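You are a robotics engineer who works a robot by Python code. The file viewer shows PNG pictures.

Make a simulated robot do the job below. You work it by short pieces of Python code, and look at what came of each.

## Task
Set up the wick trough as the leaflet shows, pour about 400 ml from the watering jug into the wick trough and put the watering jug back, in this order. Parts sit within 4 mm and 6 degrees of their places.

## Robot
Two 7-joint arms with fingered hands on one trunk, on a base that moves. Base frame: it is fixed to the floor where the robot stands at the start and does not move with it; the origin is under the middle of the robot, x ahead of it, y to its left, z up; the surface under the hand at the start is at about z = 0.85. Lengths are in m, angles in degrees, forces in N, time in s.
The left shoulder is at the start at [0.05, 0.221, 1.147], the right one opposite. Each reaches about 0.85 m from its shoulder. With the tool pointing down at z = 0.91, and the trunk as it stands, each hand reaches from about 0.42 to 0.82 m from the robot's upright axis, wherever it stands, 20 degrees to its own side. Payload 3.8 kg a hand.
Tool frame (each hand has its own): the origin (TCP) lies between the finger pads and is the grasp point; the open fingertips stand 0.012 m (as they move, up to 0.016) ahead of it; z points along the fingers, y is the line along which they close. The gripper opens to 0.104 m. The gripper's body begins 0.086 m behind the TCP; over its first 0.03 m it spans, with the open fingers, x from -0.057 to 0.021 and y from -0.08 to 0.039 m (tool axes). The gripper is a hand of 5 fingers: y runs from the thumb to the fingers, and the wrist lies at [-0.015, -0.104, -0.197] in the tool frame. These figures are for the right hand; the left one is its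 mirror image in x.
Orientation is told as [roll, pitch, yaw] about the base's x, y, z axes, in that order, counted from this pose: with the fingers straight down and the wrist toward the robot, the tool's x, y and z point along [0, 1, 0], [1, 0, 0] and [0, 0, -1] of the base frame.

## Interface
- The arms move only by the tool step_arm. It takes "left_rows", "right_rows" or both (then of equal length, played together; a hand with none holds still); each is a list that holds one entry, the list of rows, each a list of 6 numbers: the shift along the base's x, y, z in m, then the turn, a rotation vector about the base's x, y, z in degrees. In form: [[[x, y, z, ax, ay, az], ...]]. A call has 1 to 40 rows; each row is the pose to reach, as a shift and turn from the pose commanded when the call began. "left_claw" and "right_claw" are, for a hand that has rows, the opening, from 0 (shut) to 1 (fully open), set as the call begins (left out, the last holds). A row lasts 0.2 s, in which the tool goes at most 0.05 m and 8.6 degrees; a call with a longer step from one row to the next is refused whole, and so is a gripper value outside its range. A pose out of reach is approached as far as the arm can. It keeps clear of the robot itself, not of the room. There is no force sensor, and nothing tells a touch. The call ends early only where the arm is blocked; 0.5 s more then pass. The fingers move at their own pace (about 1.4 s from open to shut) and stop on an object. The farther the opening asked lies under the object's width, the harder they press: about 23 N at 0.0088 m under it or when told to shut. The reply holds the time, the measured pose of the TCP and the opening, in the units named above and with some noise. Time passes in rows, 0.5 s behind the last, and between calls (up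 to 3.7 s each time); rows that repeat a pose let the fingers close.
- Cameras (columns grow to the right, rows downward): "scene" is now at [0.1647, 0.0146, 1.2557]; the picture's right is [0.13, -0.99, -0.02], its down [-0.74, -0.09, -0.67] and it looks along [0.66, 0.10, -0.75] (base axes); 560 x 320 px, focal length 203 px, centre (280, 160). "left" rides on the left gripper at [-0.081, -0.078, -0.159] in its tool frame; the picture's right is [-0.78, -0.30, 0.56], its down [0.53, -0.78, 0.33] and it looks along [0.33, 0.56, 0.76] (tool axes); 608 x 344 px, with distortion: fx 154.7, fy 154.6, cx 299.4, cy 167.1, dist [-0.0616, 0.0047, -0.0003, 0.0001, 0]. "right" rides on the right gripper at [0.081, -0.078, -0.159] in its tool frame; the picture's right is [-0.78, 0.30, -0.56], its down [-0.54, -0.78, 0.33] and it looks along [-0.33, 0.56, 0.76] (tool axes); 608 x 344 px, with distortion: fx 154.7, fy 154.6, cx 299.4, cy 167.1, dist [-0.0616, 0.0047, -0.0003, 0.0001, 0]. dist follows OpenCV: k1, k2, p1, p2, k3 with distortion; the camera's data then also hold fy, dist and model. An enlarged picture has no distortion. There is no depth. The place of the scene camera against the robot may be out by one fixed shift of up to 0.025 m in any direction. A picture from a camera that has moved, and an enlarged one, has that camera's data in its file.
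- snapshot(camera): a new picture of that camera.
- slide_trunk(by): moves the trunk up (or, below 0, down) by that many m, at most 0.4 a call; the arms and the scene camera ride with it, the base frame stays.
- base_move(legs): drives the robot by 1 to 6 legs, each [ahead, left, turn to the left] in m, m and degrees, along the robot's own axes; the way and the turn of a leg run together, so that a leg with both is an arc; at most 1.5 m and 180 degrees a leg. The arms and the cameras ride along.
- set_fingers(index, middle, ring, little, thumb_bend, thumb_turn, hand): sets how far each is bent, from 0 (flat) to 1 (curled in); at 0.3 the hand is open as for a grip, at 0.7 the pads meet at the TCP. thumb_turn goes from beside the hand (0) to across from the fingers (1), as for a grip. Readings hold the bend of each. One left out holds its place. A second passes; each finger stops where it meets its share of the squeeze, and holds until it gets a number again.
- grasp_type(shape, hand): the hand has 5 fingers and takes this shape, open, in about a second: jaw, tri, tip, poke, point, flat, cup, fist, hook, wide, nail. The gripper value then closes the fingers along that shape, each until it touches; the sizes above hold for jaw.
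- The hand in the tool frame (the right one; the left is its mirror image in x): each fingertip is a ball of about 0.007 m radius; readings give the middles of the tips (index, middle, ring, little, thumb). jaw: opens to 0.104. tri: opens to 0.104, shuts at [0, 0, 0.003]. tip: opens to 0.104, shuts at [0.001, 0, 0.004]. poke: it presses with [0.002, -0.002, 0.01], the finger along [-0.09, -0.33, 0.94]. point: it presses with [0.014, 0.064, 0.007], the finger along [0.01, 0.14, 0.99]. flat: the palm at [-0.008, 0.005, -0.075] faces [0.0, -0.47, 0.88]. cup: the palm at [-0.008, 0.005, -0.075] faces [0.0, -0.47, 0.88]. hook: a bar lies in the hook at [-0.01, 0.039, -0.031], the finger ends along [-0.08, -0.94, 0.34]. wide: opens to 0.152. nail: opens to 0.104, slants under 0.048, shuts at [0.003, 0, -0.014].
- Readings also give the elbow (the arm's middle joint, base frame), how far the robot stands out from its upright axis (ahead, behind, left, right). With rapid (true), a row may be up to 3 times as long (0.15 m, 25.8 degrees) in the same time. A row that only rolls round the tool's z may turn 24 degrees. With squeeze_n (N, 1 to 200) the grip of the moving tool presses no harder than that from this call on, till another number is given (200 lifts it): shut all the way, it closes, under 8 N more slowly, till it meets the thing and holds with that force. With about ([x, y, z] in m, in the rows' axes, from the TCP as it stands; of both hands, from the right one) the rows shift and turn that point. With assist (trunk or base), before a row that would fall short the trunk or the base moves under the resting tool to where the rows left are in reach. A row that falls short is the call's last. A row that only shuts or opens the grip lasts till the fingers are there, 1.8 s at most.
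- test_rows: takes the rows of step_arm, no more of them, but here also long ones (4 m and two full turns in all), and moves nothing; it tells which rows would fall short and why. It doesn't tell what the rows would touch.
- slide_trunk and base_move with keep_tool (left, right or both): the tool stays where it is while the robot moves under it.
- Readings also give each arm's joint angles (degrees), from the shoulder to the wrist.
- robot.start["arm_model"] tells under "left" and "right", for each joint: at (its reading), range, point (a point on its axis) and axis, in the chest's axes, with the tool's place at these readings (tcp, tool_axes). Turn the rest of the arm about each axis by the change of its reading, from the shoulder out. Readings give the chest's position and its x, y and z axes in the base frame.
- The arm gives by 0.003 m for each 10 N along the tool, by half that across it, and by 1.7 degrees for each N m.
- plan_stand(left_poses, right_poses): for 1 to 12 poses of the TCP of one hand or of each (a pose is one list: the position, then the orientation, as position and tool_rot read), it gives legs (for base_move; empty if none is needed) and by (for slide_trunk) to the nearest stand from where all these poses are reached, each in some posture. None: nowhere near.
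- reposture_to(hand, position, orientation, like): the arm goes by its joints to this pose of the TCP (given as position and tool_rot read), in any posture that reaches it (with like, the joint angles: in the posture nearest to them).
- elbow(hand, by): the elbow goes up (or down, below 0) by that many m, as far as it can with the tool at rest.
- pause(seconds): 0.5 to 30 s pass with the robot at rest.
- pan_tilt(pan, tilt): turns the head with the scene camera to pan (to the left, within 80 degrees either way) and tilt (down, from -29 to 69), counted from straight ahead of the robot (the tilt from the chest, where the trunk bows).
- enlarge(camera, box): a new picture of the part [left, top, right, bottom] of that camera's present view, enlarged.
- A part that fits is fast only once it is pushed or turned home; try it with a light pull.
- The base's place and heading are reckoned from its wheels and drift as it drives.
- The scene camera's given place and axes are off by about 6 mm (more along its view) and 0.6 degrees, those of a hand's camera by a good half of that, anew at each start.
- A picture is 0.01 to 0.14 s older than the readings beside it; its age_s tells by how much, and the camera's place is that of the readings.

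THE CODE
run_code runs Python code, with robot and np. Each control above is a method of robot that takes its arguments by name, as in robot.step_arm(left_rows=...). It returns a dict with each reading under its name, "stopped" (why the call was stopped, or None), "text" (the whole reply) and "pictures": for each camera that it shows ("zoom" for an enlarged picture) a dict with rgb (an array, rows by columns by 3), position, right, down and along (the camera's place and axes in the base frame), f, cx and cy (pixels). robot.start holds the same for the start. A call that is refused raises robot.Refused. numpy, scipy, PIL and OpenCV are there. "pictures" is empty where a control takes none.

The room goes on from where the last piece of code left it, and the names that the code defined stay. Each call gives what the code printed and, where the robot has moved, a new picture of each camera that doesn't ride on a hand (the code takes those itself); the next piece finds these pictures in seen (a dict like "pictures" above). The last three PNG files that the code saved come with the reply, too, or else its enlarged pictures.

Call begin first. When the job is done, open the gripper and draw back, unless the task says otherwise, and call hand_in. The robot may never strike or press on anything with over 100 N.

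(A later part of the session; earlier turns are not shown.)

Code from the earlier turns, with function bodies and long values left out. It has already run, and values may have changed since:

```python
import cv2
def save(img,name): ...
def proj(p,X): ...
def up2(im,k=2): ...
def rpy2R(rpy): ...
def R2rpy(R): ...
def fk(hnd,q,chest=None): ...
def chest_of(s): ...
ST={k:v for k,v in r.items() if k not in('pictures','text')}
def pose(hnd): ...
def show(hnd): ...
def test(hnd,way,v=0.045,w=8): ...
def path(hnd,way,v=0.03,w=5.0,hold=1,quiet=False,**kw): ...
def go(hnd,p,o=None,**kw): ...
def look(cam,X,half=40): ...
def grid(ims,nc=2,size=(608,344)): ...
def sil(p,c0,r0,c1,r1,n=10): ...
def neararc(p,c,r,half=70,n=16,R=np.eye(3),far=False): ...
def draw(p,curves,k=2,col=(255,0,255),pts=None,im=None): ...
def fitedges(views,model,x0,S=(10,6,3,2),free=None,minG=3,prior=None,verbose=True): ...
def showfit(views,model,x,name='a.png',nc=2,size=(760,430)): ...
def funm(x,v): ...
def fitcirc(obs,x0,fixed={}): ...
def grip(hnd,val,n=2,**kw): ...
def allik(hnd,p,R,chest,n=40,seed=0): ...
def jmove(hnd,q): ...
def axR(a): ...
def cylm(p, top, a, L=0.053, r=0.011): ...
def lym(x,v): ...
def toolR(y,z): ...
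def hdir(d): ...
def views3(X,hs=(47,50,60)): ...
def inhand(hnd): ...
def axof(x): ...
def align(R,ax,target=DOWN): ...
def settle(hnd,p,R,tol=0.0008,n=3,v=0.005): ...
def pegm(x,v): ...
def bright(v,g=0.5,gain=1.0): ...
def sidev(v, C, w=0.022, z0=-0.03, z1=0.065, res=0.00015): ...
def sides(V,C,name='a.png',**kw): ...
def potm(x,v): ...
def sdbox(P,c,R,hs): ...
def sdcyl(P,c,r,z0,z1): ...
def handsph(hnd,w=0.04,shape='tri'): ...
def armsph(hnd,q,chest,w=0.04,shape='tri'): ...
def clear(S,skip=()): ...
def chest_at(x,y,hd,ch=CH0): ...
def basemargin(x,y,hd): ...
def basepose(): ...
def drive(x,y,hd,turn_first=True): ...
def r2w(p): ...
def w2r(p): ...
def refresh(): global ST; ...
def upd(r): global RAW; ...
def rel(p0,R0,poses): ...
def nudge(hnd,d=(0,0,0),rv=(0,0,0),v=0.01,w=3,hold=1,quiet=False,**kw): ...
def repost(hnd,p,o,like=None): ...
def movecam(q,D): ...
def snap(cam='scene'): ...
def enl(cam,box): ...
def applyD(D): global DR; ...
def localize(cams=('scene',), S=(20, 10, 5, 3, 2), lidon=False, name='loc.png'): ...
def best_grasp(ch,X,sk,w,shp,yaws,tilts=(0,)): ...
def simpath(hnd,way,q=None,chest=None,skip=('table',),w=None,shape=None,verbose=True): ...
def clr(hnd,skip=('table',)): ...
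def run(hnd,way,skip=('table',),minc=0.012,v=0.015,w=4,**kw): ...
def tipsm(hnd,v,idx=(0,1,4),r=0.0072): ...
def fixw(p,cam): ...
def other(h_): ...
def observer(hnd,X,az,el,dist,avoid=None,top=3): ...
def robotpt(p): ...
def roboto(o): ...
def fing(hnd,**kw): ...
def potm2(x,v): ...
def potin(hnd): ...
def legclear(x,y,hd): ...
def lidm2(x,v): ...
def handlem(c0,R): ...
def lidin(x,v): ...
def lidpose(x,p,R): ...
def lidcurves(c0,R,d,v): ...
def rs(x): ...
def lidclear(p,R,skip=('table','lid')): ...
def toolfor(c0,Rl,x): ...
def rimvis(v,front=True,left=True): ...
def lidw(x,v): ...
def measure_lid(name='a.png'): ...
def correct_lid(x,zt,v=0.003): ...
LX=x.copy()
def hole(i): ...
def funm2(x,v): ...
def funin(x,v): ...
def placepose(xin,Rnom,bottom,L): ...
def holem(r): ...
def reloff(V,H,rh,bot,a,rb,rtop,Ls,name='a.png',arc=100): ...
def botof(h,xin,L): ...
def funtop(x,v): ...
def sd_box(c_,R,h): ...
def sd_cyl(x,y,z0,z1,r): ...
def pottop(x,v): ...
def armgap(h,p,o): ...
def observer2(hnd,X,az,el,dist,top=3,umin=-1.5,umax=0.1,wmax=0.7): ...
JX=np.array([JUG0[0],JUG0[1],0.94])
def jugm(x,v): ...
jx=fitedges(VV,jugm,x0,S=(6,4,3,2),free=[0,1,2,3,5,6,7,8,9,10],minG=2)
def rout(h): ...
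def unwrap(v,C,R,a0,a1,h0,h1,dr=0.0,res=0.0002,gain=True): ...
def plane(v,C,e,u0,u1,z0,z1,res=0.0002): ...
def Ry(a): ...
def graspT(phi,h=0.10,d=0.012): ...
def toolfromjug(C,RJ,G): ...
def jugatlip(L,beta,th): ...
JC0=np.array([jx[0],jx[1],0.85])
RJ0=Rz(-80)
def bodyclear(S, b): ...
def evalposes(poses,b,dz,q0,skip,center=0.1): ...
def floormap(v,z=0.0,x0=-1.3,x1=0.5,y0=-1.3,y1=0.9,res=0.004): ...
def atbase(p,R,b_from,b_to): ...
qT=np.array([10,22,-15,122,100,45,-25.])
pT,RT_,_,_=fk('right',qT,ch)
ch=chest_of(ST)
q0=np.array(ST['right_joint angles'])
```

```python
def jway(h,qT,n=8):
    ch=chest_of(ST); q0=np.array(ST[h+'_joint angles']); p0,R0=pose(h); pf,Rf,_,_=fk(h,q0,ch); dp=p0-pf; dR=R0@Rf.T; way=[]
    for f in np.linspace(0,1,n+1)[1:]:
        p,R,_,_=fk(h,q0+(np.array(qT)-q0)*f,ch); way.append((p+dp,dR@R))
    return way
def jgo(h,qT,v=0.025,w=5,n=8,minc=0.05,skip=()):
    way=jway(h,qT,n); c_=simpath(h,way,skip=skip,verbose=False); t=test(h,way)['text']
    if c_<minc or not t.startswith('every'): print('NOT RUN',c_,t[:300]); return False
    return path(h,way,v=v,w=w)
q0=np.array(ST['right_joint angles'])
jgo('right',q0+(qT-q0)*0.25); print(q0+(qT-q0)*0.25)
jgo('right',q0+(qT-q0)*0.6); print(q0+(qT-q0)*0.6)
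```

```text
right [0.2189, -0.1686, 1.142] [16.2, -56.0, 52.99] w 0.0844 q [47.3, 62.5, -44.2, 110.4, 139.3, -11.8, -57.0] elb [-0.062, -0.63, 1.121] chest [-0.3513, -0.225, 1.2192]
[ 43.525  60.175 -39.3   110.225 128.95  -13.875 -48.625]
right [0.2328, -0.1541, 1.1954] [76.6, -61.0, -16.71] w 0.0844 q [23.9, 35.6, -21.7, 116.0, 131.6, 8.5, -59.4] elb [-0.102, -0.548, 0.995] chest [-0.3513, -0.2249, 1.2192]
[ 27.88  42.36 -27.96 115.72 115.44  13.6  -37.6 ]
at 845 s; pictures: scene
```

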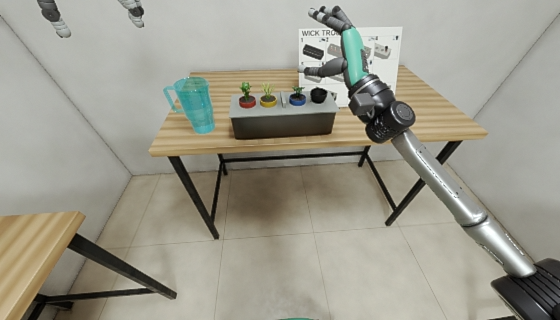

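```python
jgo('right',qT)
run('right',[([0.22,-0.24,1.06],[90,0,-70])],v=0.02)
upd(robot.grasp_type(shape='wide',hand='right')); print(ST['right_width'],ST['right_fingertips'])
def toolplane(v,h,x=0.0,y0=-0.11,y1=0.11,z0=-0.13,z1=0.06,res=0.0003,circle=None):
    S=v['ST']; p=np.array(S[h+'_position']); R=rpy2R(S[h+'_tool_rot'])
    Y,Z=np.meshgrid(np.arange(y0,y1,res),np.arange(z1,z0,-res)); P=p+np.c_[np.full(Y.size,x),Y.ravel(),Z.ravel()]@R.T
    uv=proj(v,P).reshape(Y.shape+(2,)).astype(np.float32)-0.5; im=cv2.remap(np.ascontiguousarray(v['rgb']),uv[...,0],uv[...,1],cv2.INTER_CUBIC).copy()
    for k in range(-200,201,20):
        xx=int(round((k/1000-y0)/res)); yy=int(round((z1-k/1000)/res))
        if 0<=xx<im.shape[1]: im[::10,xx]=(255,0,255); cv2.putText(im,str(k),(xx-10,12),0,0.4,(255,255,0),1)
        if 0<=yy<im.shape[0]: im[yy,::10]=(255,0,255); cv2.putText(im,str(k),(2,yy+4),0,0.4,(255,255,0),1)
    if circle is not None: cv2.circle(im,(int((circle[0]-y0)/res),int((z1-circle[1])/res)),int(circle[2]/res),(255,0,0),1)
    return im
ims=[]
for val in(0.82,0.66):
    grip('right',val,5,squeeze_n=200)
    p,R=pose('right'); v=look('right',p+R@[0,0,-0.03],170); ims.append(toolplane(v,'right',0.003,circle=(0,-0.012,0.0505)))
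save(np.hstack(ims),'a.png')
```

```text
right [0.2453, -0.2966, 1.2049] [109.8, -27.8, -70.01] w 0.0844 q [7.8, 13.1, -10.4, 121.9, 95.1, 36.9, -26.0] elb [-0.189, -0.47, 0.933] chest [-0.3516, -0.225, 1.2198]
[ 0.22 -0.24  1.06] [ 90.   0. -70.] err 0.0001 q [ -0.  -7. -20. 118. 101.  54. -33.] elb [-0.26 -0.38  0.93] clear 0.164 lid 22
right [0.2188, -0.24, 1.0587] [90.2, -0.4, -69.71] w 0.0844 q [9.3, 12.9, -31.9, 117.7, 112.5, 73.1, -25.8] elb [-0.189, -0.456, 0.934] chest [-0.3522, -0.2252, 1.2196]
clear now 0.163 lid 22
0.126 [[0.0064, 0.0805, -0.0141], [-0.0112, 0.0793, -0.0111], [-0.0283, 0.0787, -0.0125], [-0.0453, 0.0739, -0.0338], [0.0024, -0.0828, -0.0139]]
right w 0.1255 bend [0.25, 0.25, 0.23, 0.19, 0.0, 1.0] tips [[0.0058, 0.0694, -0.0029], [-0.0117, 0.0686, -0.0026], [-0.0282, 0.0699, -0.0065], [-0.0433, 0.0643, -0.0254], [-0.0004, -0.0703, -0.0037]]
right w 0.0972 bend [0.33, 0.31, 0.31, 0.33, 0.33, 0.97] tips [[0.0055, 0.0535, 0.0035], [-0.0112, 0.0574, 0.0043], [-0.0281, 0.0579, -0.0003], [-0.0431, 0.0551, -0.0184], [-0.0003, -0.0582, 0.002]]
at 857 s; pictures: scene, a.png
```

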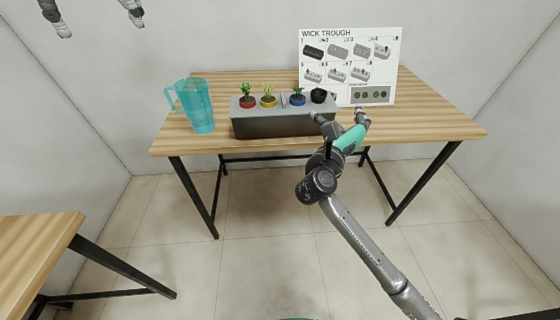

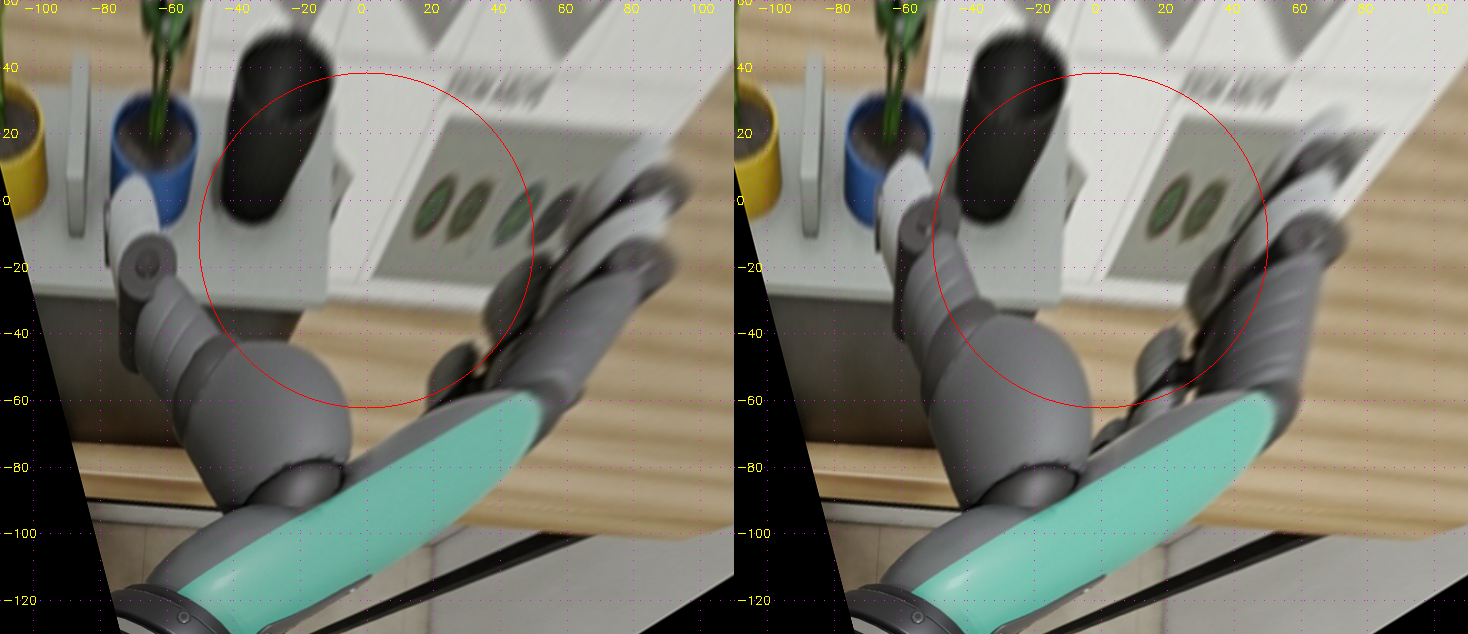

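```python
p,R=pose('right'); X=p+R@[0,0,-0.03]
ob=observer('left',X,120,80,0.32)
print(ob)
```

```text
obs (array([ 0.2415, -0.2226,  1.1968]), [-20, 0, -30], 0.213, 0.116, -0.32)
obs (array([ 0.244 , -0.2016,  1.1968]), [-20, 0, -15], 0.197, 0.117, -0.37)
obs (array([ 0.1973, -0.1214,  1.2002]), [0, 15, 0], 0.195, 0.127, -0.63)
(array([ 0.2415, -0.2226,  1.1968]), [-20, 0, -30])
at 857 s; pictures: none, as the robot has not moved
```

```python
print(armgap('left',[0.20,-0.12,1.215],[0,15,0]))
run('left',[([0.19,0.0,1.25],[0,10,-10]),([0.20,-0.12,1.215],[0,15,0])],v=0.02)
ims=[]
for val in(0.66,0.80):
    grip('right',val,5)
    p,R=pose('right'); v=look('left',p+R@[0,0,-0.03],110); ims.append(toolplane(v,'right',0.003,circle=(0,-0.0,0.0505)))
print(R.T@(v['position']-p))
save(np.hstack(ims),'a.png')
```

```text
0.13738853109646584
[0.19 0.   1.25] [  0.  10. -10.] err 0.0001 q [ 103.   16.  -56.   63.   71. -100.   16.] elb [-0.12  0.13  1.28] clear 0.220 red 22
[ 0.2   -0.12   1.215] [ 0. 15.  0.] err 0.0002 q [ 104.   -1.  -61.   54.   67. -101.   33.] elb [-0.1   0.05  1.28] clear 0.198 yel 22
left [0.1908, -0.0002, 1.2505] [0.1, 10.3, -10.11] w 0.0843 q [102.2, 15.1, -54.8, 62.2, 69.8, -100.9, 15.3] elb [-0.125, 0.132, 1.274] chest [-0.3521, -0.2253, 1.2195]
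left [0.1972, -0.1204, 1.2144] [0.3, 14.8, -0.01] w 0.0844 q [104.8, 0.3, -63.8, 55.3, 69.6, -99.7, 34.4] elb [-0.099, 0.056, 1.282] chest [-0.3519, -0.2253, 1.2192]
clear now 0.199 yel 22
right w 0.0972 bend [0.33, 0.31, 0.31, 0.33, 0.33, 0.97] tips [[0.0055, 0.0535, 0.0035], [-0.0112, 0.0574, 0.0043], [-0.0281, 0.0579, -0.0003], [-0.0431, 0.0551, -0.0184], [-0.0003, -0.0582, 0.002]]
right w 0.123 bend [0.26, 0.25, 0.24, 0.19, 0.0, 0.99] tips [[0.0066, 0.0664, -0.0031], [-0.0114, 0.0676, -0.0016], [-0.0283, 0.0693, -0.0043], [-0.0434, 0.0655, -0.0245], [0.0001, -0.0686, -0.0031]]
[ 0.3234 -0.056  -0.0376]
at 864 s; pictures: scene, a.png
```

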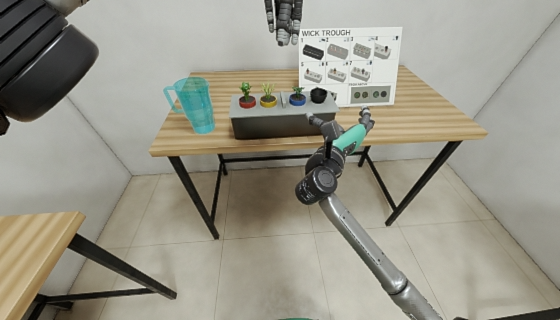

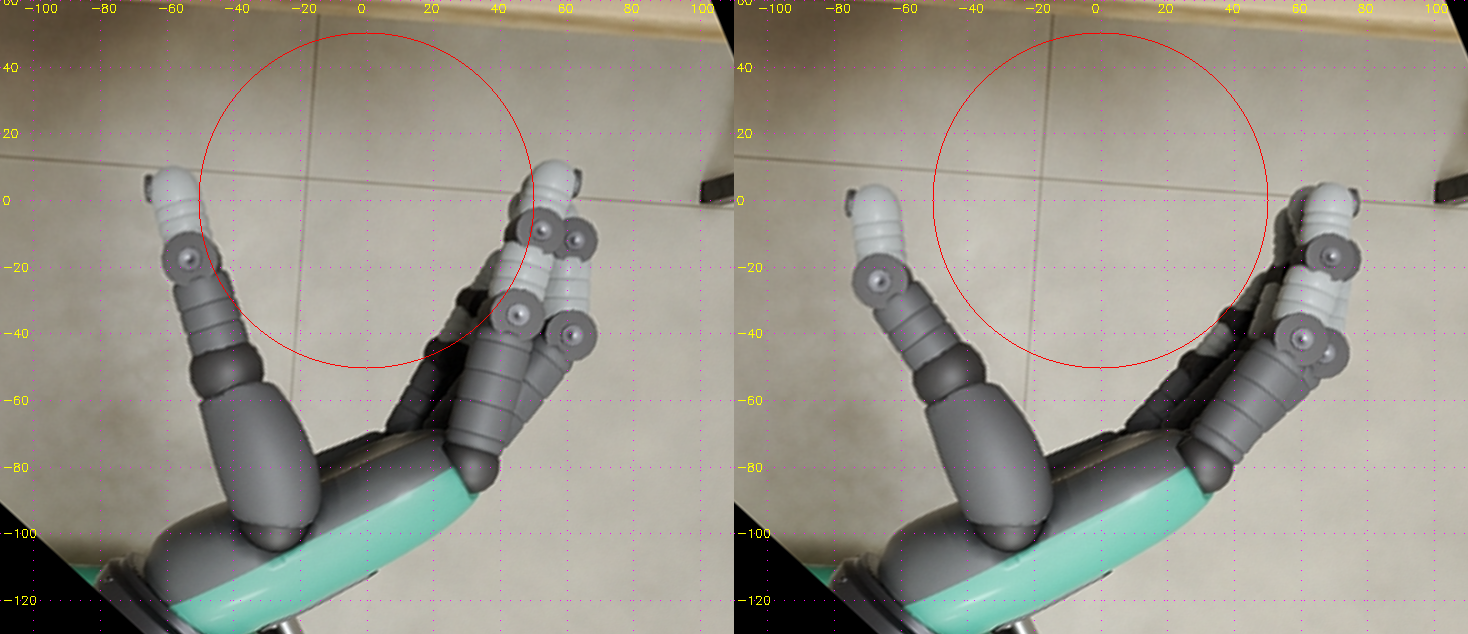

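```python
def handpic(lbl):
    p,R=pose('right'); v=look('left',p+R@[0,0,-0.03],110); im=toolplane(v,'right',0.003,circle=(0,-0.005,0.0505),res=0.00045); cv2.putText(im,lbl,(150,40),0,0.7,(255,255,255),2); return im
ims=[]
for val in(0.73,0.69):
    grip('right',val,4); ims.append(handpic('wide %.2f'%val))
grip('right',0.85,4)
fing('right',index=0.27,middle=0.27,ring=0.27,little=0.27,thumb_bend=0.25); ims.append(handpic('fing .27'))
upd(robot.grasp_type(shape='cup',hand='right')); grip('right',1,3); ims.append(handpic('cup 1'))
grip('right',0.6,4); ims.append(handpic('cup .6'))
grip('right',0.3,4); ims.append(handpic('cup .3'))
save(np.vstack([np.hstack(ims[:3]),np.hstack(ims[3:])]),'a.png')
```

```text
right w 0.1129 bend [0.3, 0.28, 0.28, 0.26, 0.38, 0.97] tips [[0.0055, 0.061, 0.0017], [-0.0113, 0.063, 0.0017], [-0.0284, 0.063, -0.0016], [-0.043, 0.0612, -0.0219], [-0.0001, -0.062, -0.0003]]
right w 0.0976 bend [0.32, 0.3, 0.3, 0.3, 0.34, 0.98] tips [[0.006, 0.0558, 0.0032], [-0.0113, 0.0601, 0.0031], [-0.0277, 0.0603, -0.0001], [-0.0431, 0.0571, -0.0202], [0.0003, -0.0598, 0.0013]]
right w 0.1283 bend [0.23, 0.23, 0.21, 0.17, 0.0, 1.0] tips [[0.0066, 0.071, -0.0051], [-0.0111, 0.0719, -0.0036], [-0.0278, 0.0723, -0.0068], [-0.0426, 0.066, -0.0259], [0.0004, -0.0723, -0.0053]]
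right fingers w 0.1086 bend [0.28, 0.27, 0.27, 0.28, 0.26, 1.0] tips [[0.0073, 0.0599, 0.0018], [-0.0103, 0.0647, 0.0026], [-0.0282, 0.0643, -0.0028], [-0.0446, 0.0583, -0.0195], [-0.0155, -0.0611, -0.0006]]
right w 0.0589 bend [0.0, 0.0, 0.0, 0.0, 0.33, 0.24] tips [[0.0192, 0.0991, -0.0282], [-0.0089, 0.1088, -0.0238], [-0.0376, 0.0996, -0.0286], [-0.0632, 0.075, -0.0378], [0.0537, 0.0411, -0.035]]
right w 0.0363 bend [0.08, 0.07, 0.07, 0.12, 0.75, 0.25] tips [[0.0182, 0.0878, -0.0166], [-0.0089, 0.0964, -0.0099], [-0.0362, 0.0882, -0.0154], [-0.0626, 0.0668, -0.0287], [0.054, 0.0396, -0.0349]]
right w 0.0176 bend [0.19, 0.15, 0.18, 0.29, 0.76, 0.25] tips [[0.0164, 0.0741, -0.0075], [-0.0096, 0.0843, -0.0009], [-0.0354, 0.0758, -0.0062], [-0.0584, 0.0571, -0.0219], [0.054, 0.0396, -0.0349]]
at 876 s; pictures: scene, a.png
```

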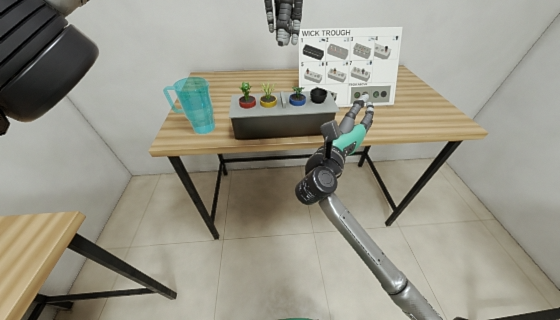

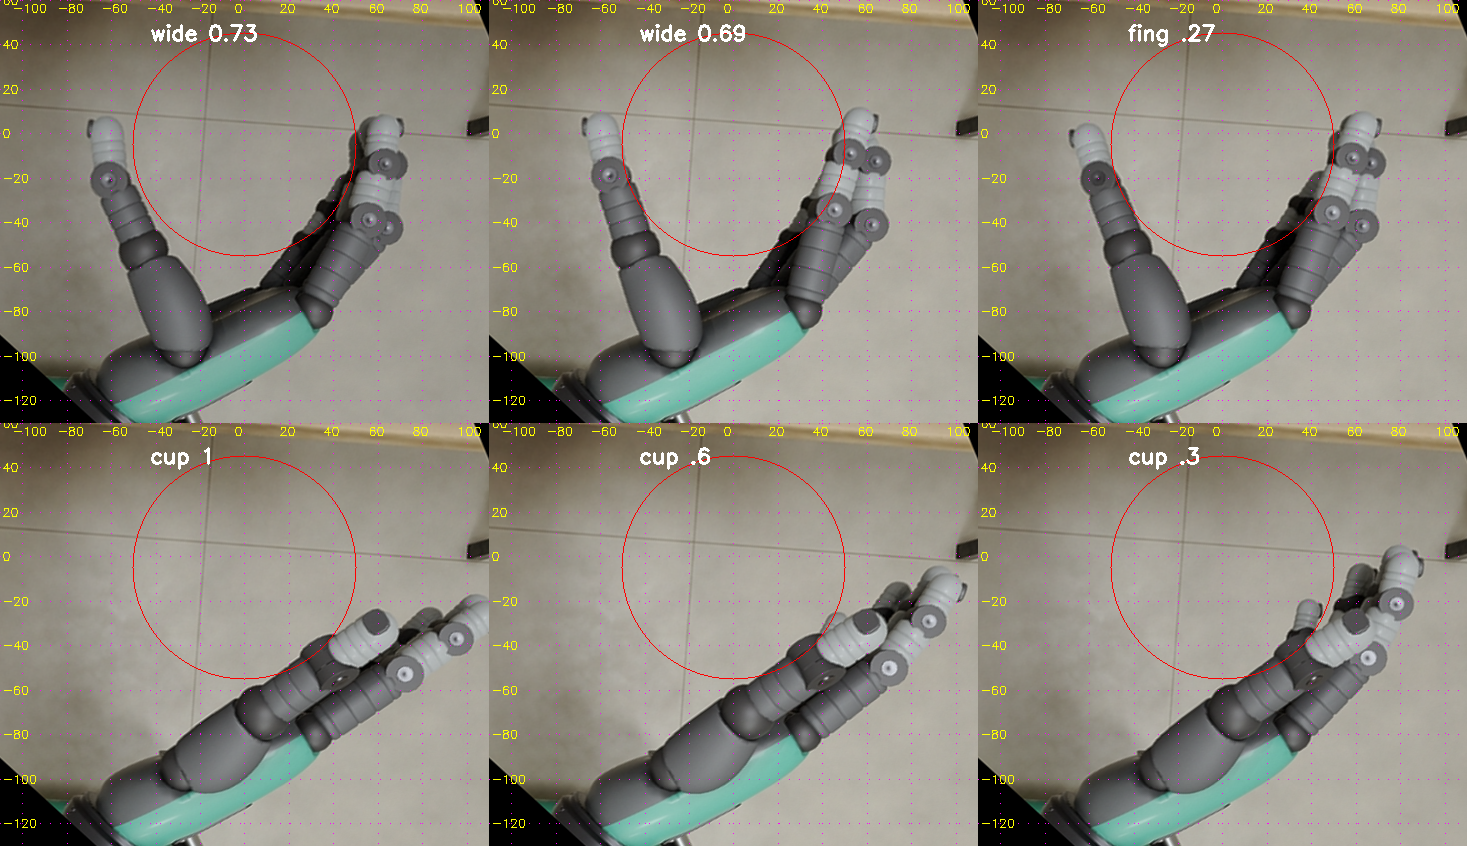

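```python
upd(robot.grasp_type(shape='wide',hand='right')); grip('right',0.85,4)
run('left',[([0.19,0.0,1.25],[0,10,-10]),([0.14,0.10,1.26],[0,-10,-35])],v=0.025)
drive(-0.28,-0.08,55)
show('left'); show('right')
upd(robot.pan_tilt(pan=-45,tilt=25))
localize(lidon=True)
s=snap('scene'); save(draw(s,jugm(jx,s)+lidw(LX,s)),'a.png')
```

```text
right w 0.1289 bend [0.23, 0.23, 0.21, 0.14, 0.0, 1.0] tips [[0.0062, 0.0711, -0.0055], [-0.0117, 0.0726, -0.0044], [-0.0266, 0.072, -0.008], [-0.043, 0.0688, -0.0274], [-0.0001, -0.0717, -0.0065]]
[0.19 0.   1.25] [ -0.  10. -10.] err 0.0002 q [104.  17. -59.  63.  73. -99.  16.] elb [-0.13  0.14  1.28] clear 0.199 yel 22
[0.14 0.1  1.26] [  0. -10. -35.] err 0.0002 q [ 89.  41. -42.  82.  90. -88. -13.] elb [-0.21  0.24  1.22] clear 0.222 red 22
left [0.1908, 0.002, 1.2512] [-0.2, 10.0, -9.71] w 0.0844 q [103.6, 16.8, -59.0, 62.7, 73.6, -98.3, 16.4] elb [-0.128, 0.133, 1.283] chest [-0.3529, -0.226, 1.2234]
left [0.1413, 0.1003, 1.2592] [0.0, -9.9, -35.11] w 0.0844 q [89.9, 41.7, -43.5, 82.0, 90.9, -86.8, -13.0] elb [-0.206, 0.24, 1.22] chest [-0.3507, -0.2235, 1.218]
clear now 0.260 jug 22
base [-0.2814, -0.0722, 55.39] margin 0.373
left [-0.1009, 0.4789, 1.2597] [0.0, -9.9, 3.69] w 0.0844 q [89.9, 41.7, -43.5, 82.1, 90.9, -86.9, -12.9] elb [-0.456, 0.368, 1.217] chest [-0.2807, -0.0812, 1.217]
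right [0.1726, 0.2651, 1.059] [90.1, -0.4, -31.11] w 0.1289 q [9.6, 12.9, -32.0, 117.9, 112.7, 73.4, -26.1] elb [-0.007, -0.16, 0.93] chest [-0.2807, -0.0812, 1.217]
leaf n 82 D [ 0.0021 -0.0012 -0.2595] med 0.07
DR [ 0.0059  0.0024 -0.9651] base [-0.2797, -0.0722, 55.13] margin 0.372
at 890 s; pictures: scene, a.png
```

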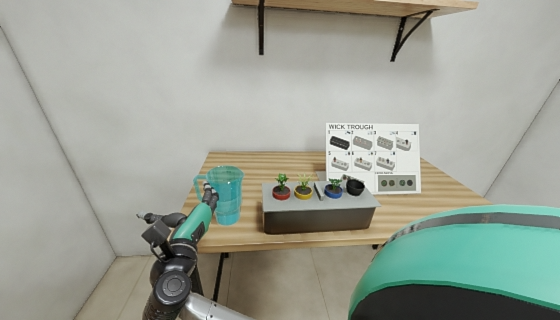

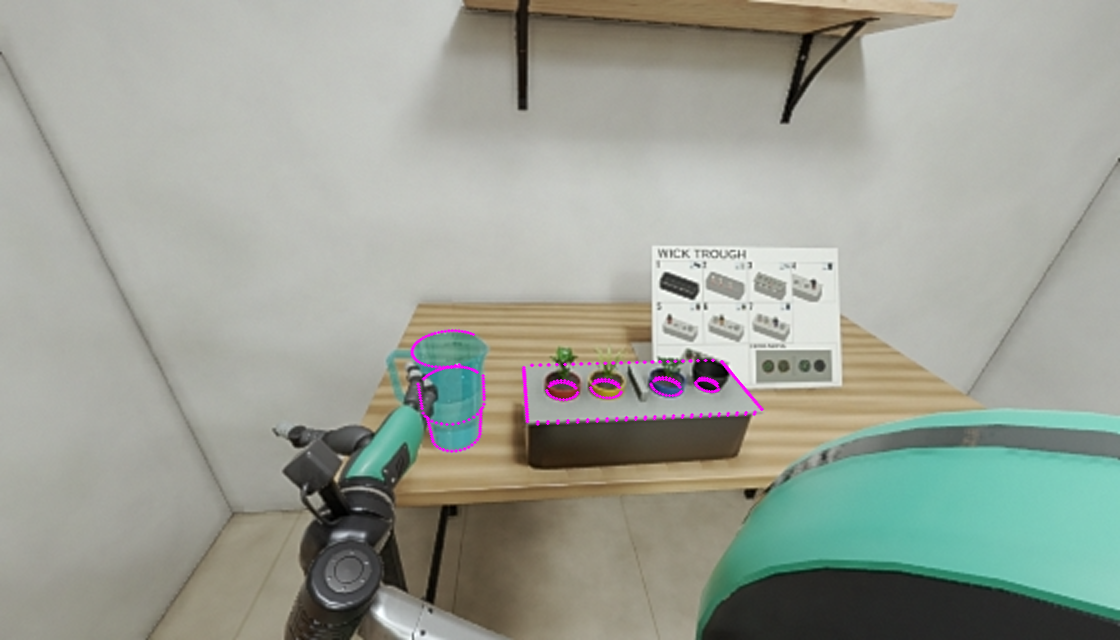

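```python
G=graspT(112,0.097,0.002); pg,Rg=toolfromjug(JC0,RJ0,G); print(pg,R2rpy(Rg))
pre=pg-hdir(17)*0.115
simpath('right',[(pre,Rg),(pg,Rg),(pg+[0,0,0.10],Rg)],skip=('jug',),w=0.128)
print(test('right',[(pre,Rg),(pg,Rg),(pg+[0,0,0.10],Rg)])['text'])
run('right',[(pre-hdir(17)*0.03+[0,0,0.05],Rg),(pre,Rg)],skip=(),v=0.012)
upd(robot.pan_tilt(pan=-25,tilt=25))
V=[look('scene',JX,70),look('right',JX,150)]
showfit(V,jugm,jx)
```

```text
[0.3457 0.2245 0.947 ] [ 90.   0. -58.]
[0.236 0.191 0.947] [ 90.   0. -58.] err 0.0001 q [  8.   8. -28.  97.  99.  89.  -6.] elb [-0.03 -0.15  0.93] clear 0.035 lid 15
[0.346 0.225 0.947] [ 90.   0. -58.] err 0.0001 q [ 22.  10. -21.  80. 106.  79.  -3.] elb [ 0.02 -0.1   0.95] clear 0.029 trough 28
[0.346 0.225 1.047] [ 90.   0. -58.] err 0.0000 q [ 24.  11. -18.  94. 110.  81. -19.] elb [ 0.03 -0.1   0.95] clear 0.029 lid 28
every row is in reach
right fingertips at the last pose, as now bent (base frame): [[0.371, 0.166, 1.053], [0.372, 0.165, 1.036], [0.369, 0.163, 1.02], [0.35, 0.155, 1.004], [0.292, 0.285, 1.047]]
[0.207 0.182 0.997] [ 90.   0. -58.] err 0.0001 q [  6.   7. -30. 107.  97.  92. -15.] elb [-0.04 -0.16  0.92] clear 0.035 jug 22
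[0.236 0.191 0.947] [ 90.   0. -58.] err 0.0001 q [  8.   8. -28.  97.  99.  89.  -6.] elb [-0.03 -0.15  0.93] clear 0.034 lid 15
right [0.2072, 0.1829, 0.9977] [89.9, 0.3, -57.87] w 0.1289 q [7.6, 9.4, -31.5, 107.2, 99.3, 94.1, -14.7] elb [-0.025, -0.158, 0.927] chest [-0.279, -0.081, 1.2172]
right [0.2354, 0.1907, 0.9462] [90.3, -0.4, -57.87] w 0.1289 q [10.4, 11.7, -31.6, 95.9, 102.5, 92.3, -5.0] elb [-0.009, -0.152, 0.931] chest [-0.2789, -0.081, 1.2173]
clear now 0.034 lid 15
at 896 s; pictures: scene, a.png
```

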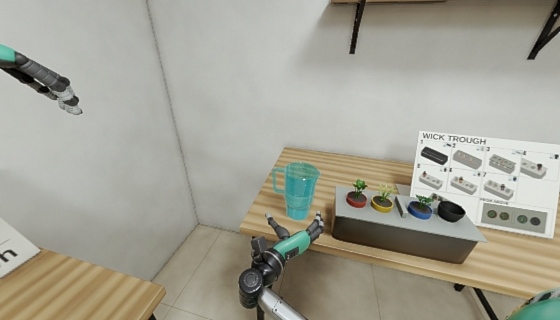

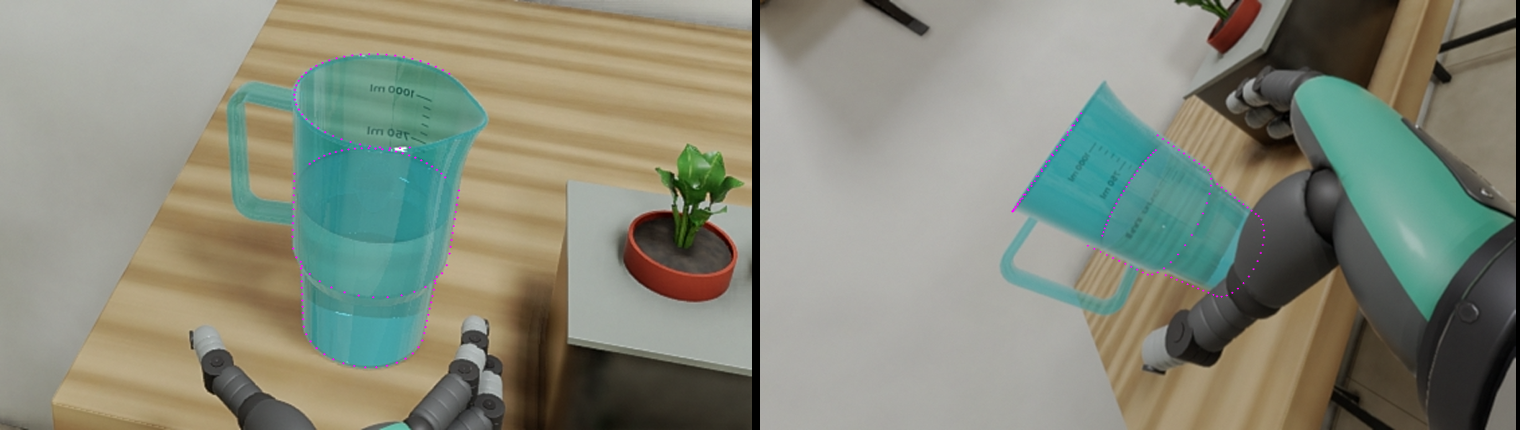

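```python
def jugs(x,v):
    cx,cy=x[:2]; c_=lambda h:np.array([cx,cy,0.85+x[2]+h])
    return sil(v,c_(0.025),rout(0.025),c_(0.055),rout(0.055))+sil(v,c_(0.08),rout(0.08),c_(0.125),rout(0.125))+[neararc(v,c_(0.1777),0.0528,50)]
v=look('right',JX+[0,0,0.01],105)
xr=fitedges([v],jugs,[jx[0],jx[1],0],S=(6,4,3,2)); xs=fitedges(V[:1],jugm,jx,free=[0,1],S=(6,4,3,2))
save(draw(v,jugs(xr,v)),'a.png')
C=np.array([xr[0],xr[1],0.85+xr[2]]); v2=look('right',C+[0.02,0,0.11],65)
save(up2(np.hstack([unwrap(v2,C,np.eye(3),-45,50,0.03,0.18),unwrap(V[0],np.array([xs[0],xs[1],0.85]),np.eye(3),-45,50,0.03,0.18)]),1.4),'b.png')
JV3=[v,v2,V[0]]
```

```text
fit [0.3456 0.2222 0.0007] n 55 med|e| 0.34
fit [0.3432 0.2238 0.0407 0.0442 0.052  0.0501 0.0679 0.0528 0.1777 0.0503 0.1075] n 129 med|e| 0.26
at 896 s; pictures: a.png, b.png
```

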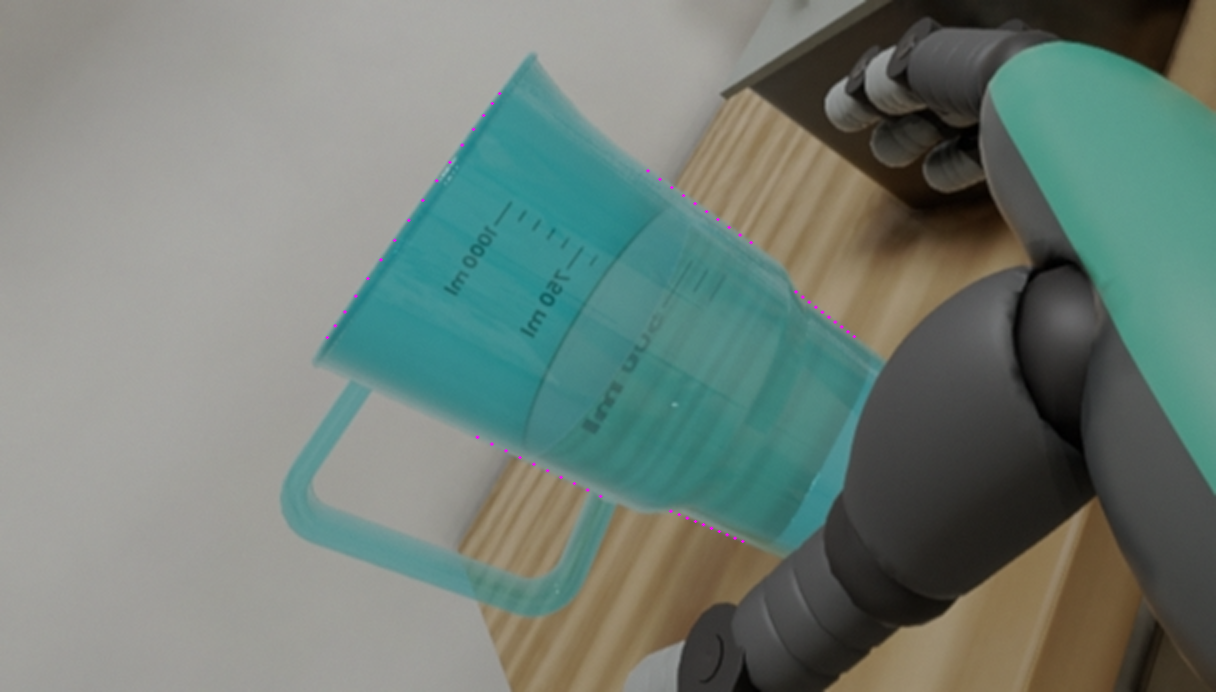

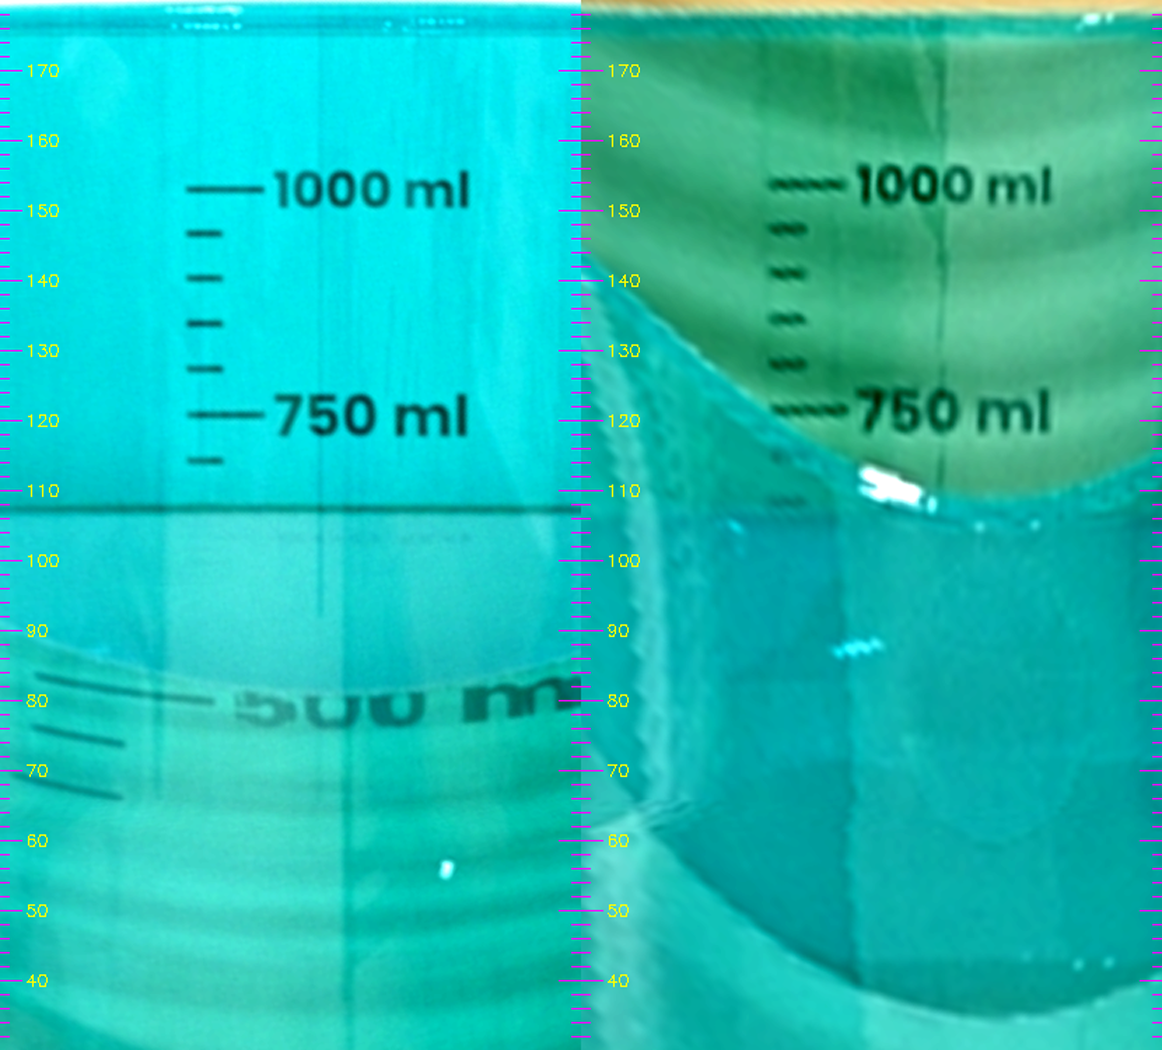

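```python
JC1=np.array([0.3452,0.2225,0.85]); pg,Rg=toolfromjug(JC1,RJ0,G)
go('right',pg-hdir(20)*0.04,Rg,v=0.008); settle('right',pg-hdir(20)*0.04,Rg)
v=look('right',JX+[0,0,0.015],125); xr=fitedges([v],jugs,[JC1[0],JC1[1],0],S=(6,4,3,2))
vs_=look('scene',JX,70)
save(grid([draw(v,jugs(xr,v)),draw(vs_,jugm(xs,vs_)+tipsm('right',vs_))],2,(900,510)),'a.png')
p,R=pose('right'); print(R.T@(np.array([xr[0],xr[1],p[2]])-p))
```

```text
right [0.3105, 0.2093, 0.9471] [90.1, -0.1, -58.17] w 0.1289 q [18.1, 13.3, -26.6, 86.4, 108.0, 85.4, -3.1] elb [0.023, -0.129, 0.94] chest [-0.2788, -0.0808, 1.2166]
right [0.3091, 0.2102, 0.9479] [89.7, 0.2, -58.17] w 0.1289 q [18.0, 13.0, -26.4, 87.0, 108.2, 85.5, -3.8] elb [0.021, -0.128, 0.945] chest [-0.2788, -0.0809, 1.2166]
fit [ 0.3488  0.2227 -0.0002] n 42 med|e| 0.23
[0.0002 0.0103 0.0403]
at 901 s; pictures: scene, a.png
```

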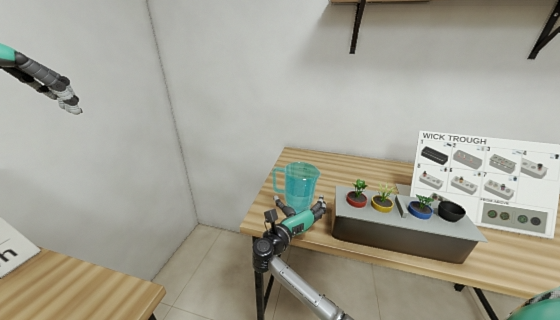

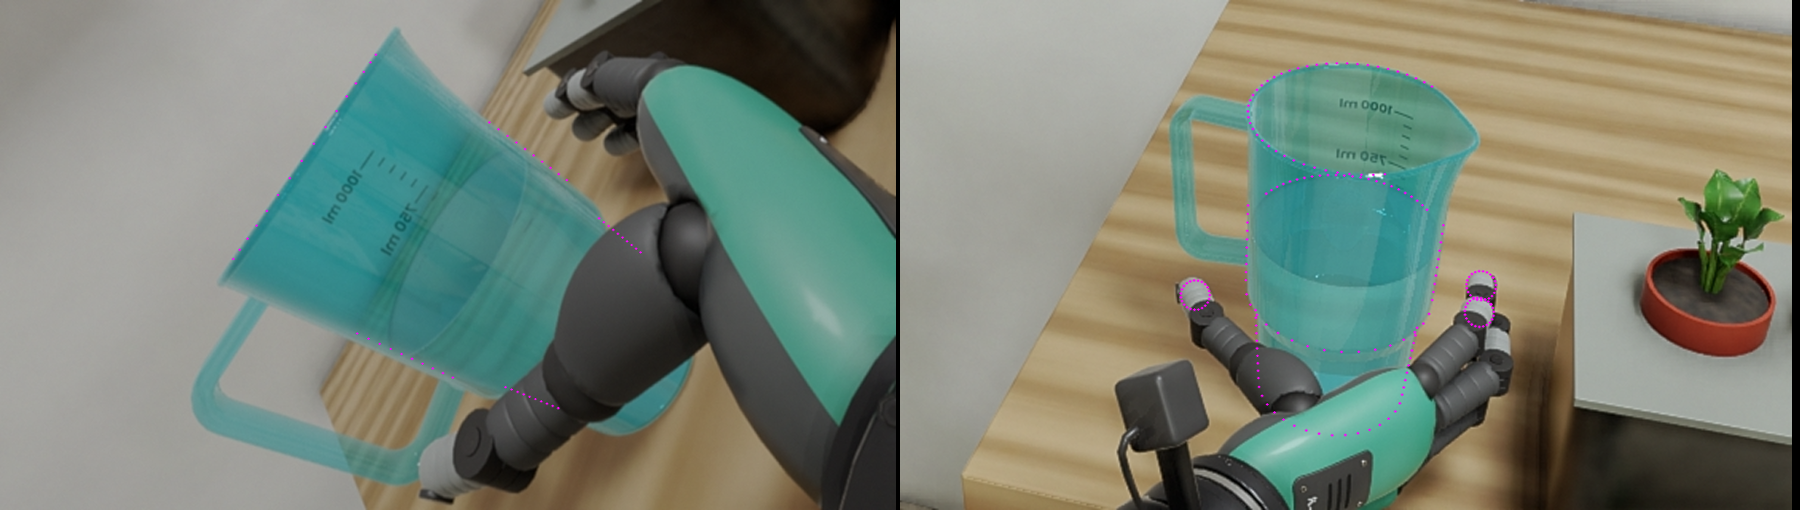

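```python
JC1=np.array([0.346,0.2228,0.85]); pg,Rg=toolfromjug(JC1,RJ0,G)
go('right',pg,Rg,v=0.005); settle('right',pg,Rg)
grip('right',0.77,4,squeeze_n=200)
v=look('right',JX+[0,0,0.02],140); xr=fitedges([v],jugs,[JC1[0],JC1[1],0],S=(6,4,3,2))
vs_=look('scene',JX,70); xs2=fitedges([vs_],jugm,xs,free=[0,1],S=(4,3,2))
save(grid([draw(v,jugs(xr,v)),draw(vs_,jugm(xs2,vs_)+tipsm('right',vs_))],2,(900,510)),'a.png')
p,R=pose('right'); print(R.T@(np.array([xr[0],xr[1],p[2]])-p))
```

```text
right [0.346, 0.224, 0.9459] [90.3, 0.1, -58.07] w 0.1289 q [23.3, 12.8, -24.6, 78.5, 109.1, 81.2, -0.9] elb [0.036, -0.108, 0.95] chest [-0.2788, -0.0808, 1.2166]
right [0.3469, 0.2243, 0.9468] [90.3, 0.2, -57.67] w 0.1289 q [22.8, 13.1, -24.3, 79.6, 109.3, 80.7, -1.4] elb [0.035, -0.11, 0.951] chest [-0.2788, -0.0809, 1.2166]
right w 0.1151 bend [0.27, 0.26, 0.26, 0.22, 0.12, 0.97] tips [[0.0062, 0.065, -0.0009], [-0.0105, 0.0669, 0.0006], [-0.0276, 0.066, -0.0042], [-0.0428, 0.0638, -0.0236], [0.0009, -0.0665, -0.0023]]
fit [0.342  0.2227 0.0013] n 46 med|e| 0.33
fit [0.3434 0.2235 0.0407 0.0442 0.052  0.0501 0.0679 0.0528 0.1777 0.0503 0.1075] n 95 med|e| 0.38
[ 0.     -0.0014 -0.0052]
at 907 s; pictures: scene, a.png
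```

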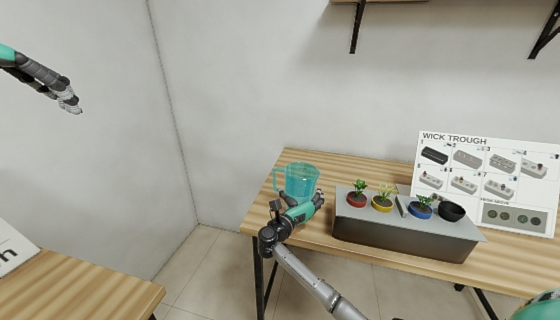

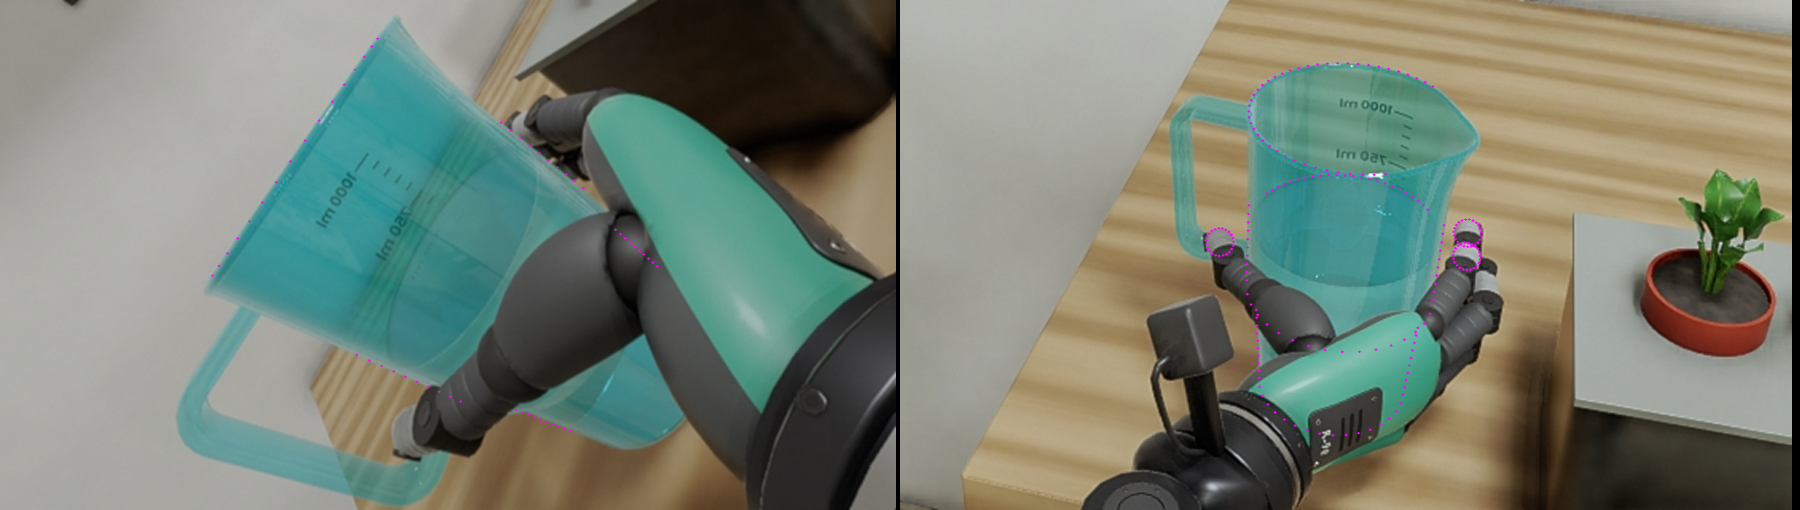

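```python
def rbox(): return enl('right',[130,20,430,190])
r0=rbox()
grip('right',0.70,3); grip('right',0.62,4); grip('right',0.0,6); show('right')
r1=rbox()
vs_=look('scene',JX,70); xs3=fitedges([vs_],jugm,xs,free=[0,1],S=(6,4,3,2))
save(grid([r0['rgb'],r1['rgb'],draw(vs_,jugm(xs,vs_)+tipsm('right',vs_,(0,1,2,3,4)))],2,(800,453)),'a.png')
```

```text
right w 0.1096 bend [0.28, 0.29, 0.33, 0.35, 0.38, 0.97] tips [[0.0058, 0.0604, 0.0017], [-0.0119, 0.0616, 0.0017], [-0.0269, 0.0553, 0.0003], [-0.0421, 0.0522, -0.0169], [-0.0003, -0.0597, -0.0001]]
right w 0.1039 bend [0.29, 0.32, 0.35, 0.35, 0.29, 0.97] tips [[0.0072, 0.0598, 0.0017], [-0.0116, 0.0549, 0.0036], [-0.0273, 0.0537, -0.0002], [-0.0438, 0.0534, -0.0171], [0.0, -0.0621, 0.0013]]
right w 0.0968 bend [0.32, 0.34, 0.34, 0.35, 0.35, 0.97] tips [[0.0049, 0.0578, 0.0032], [-0.0114, 0.0546, 0.0042], [-0.0273, 0.0537, -0.0002], [-0.0438, 0.0534, -0.0171], [0.0003, -0.056, 0.002]]
right [0.3473, 0.2246, 0.9467] [90.2, 0.0, -57.67] w 0.0968 q [22.8, 13.1, -24.4, 79.4, 109.2, 80.7, -1.5] elb [0.035, -0.11, 0.951] chest [-0.2788, -0.0806, 1.2166]
fit [0.3471 0.2243 0.0407 0.0442 0.052  0.0501 0.0679 0.0528 0.1777 0.0503 0.1075] n 93 med|e| 0.34
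at 911 s; pictures: scene, a.png
```

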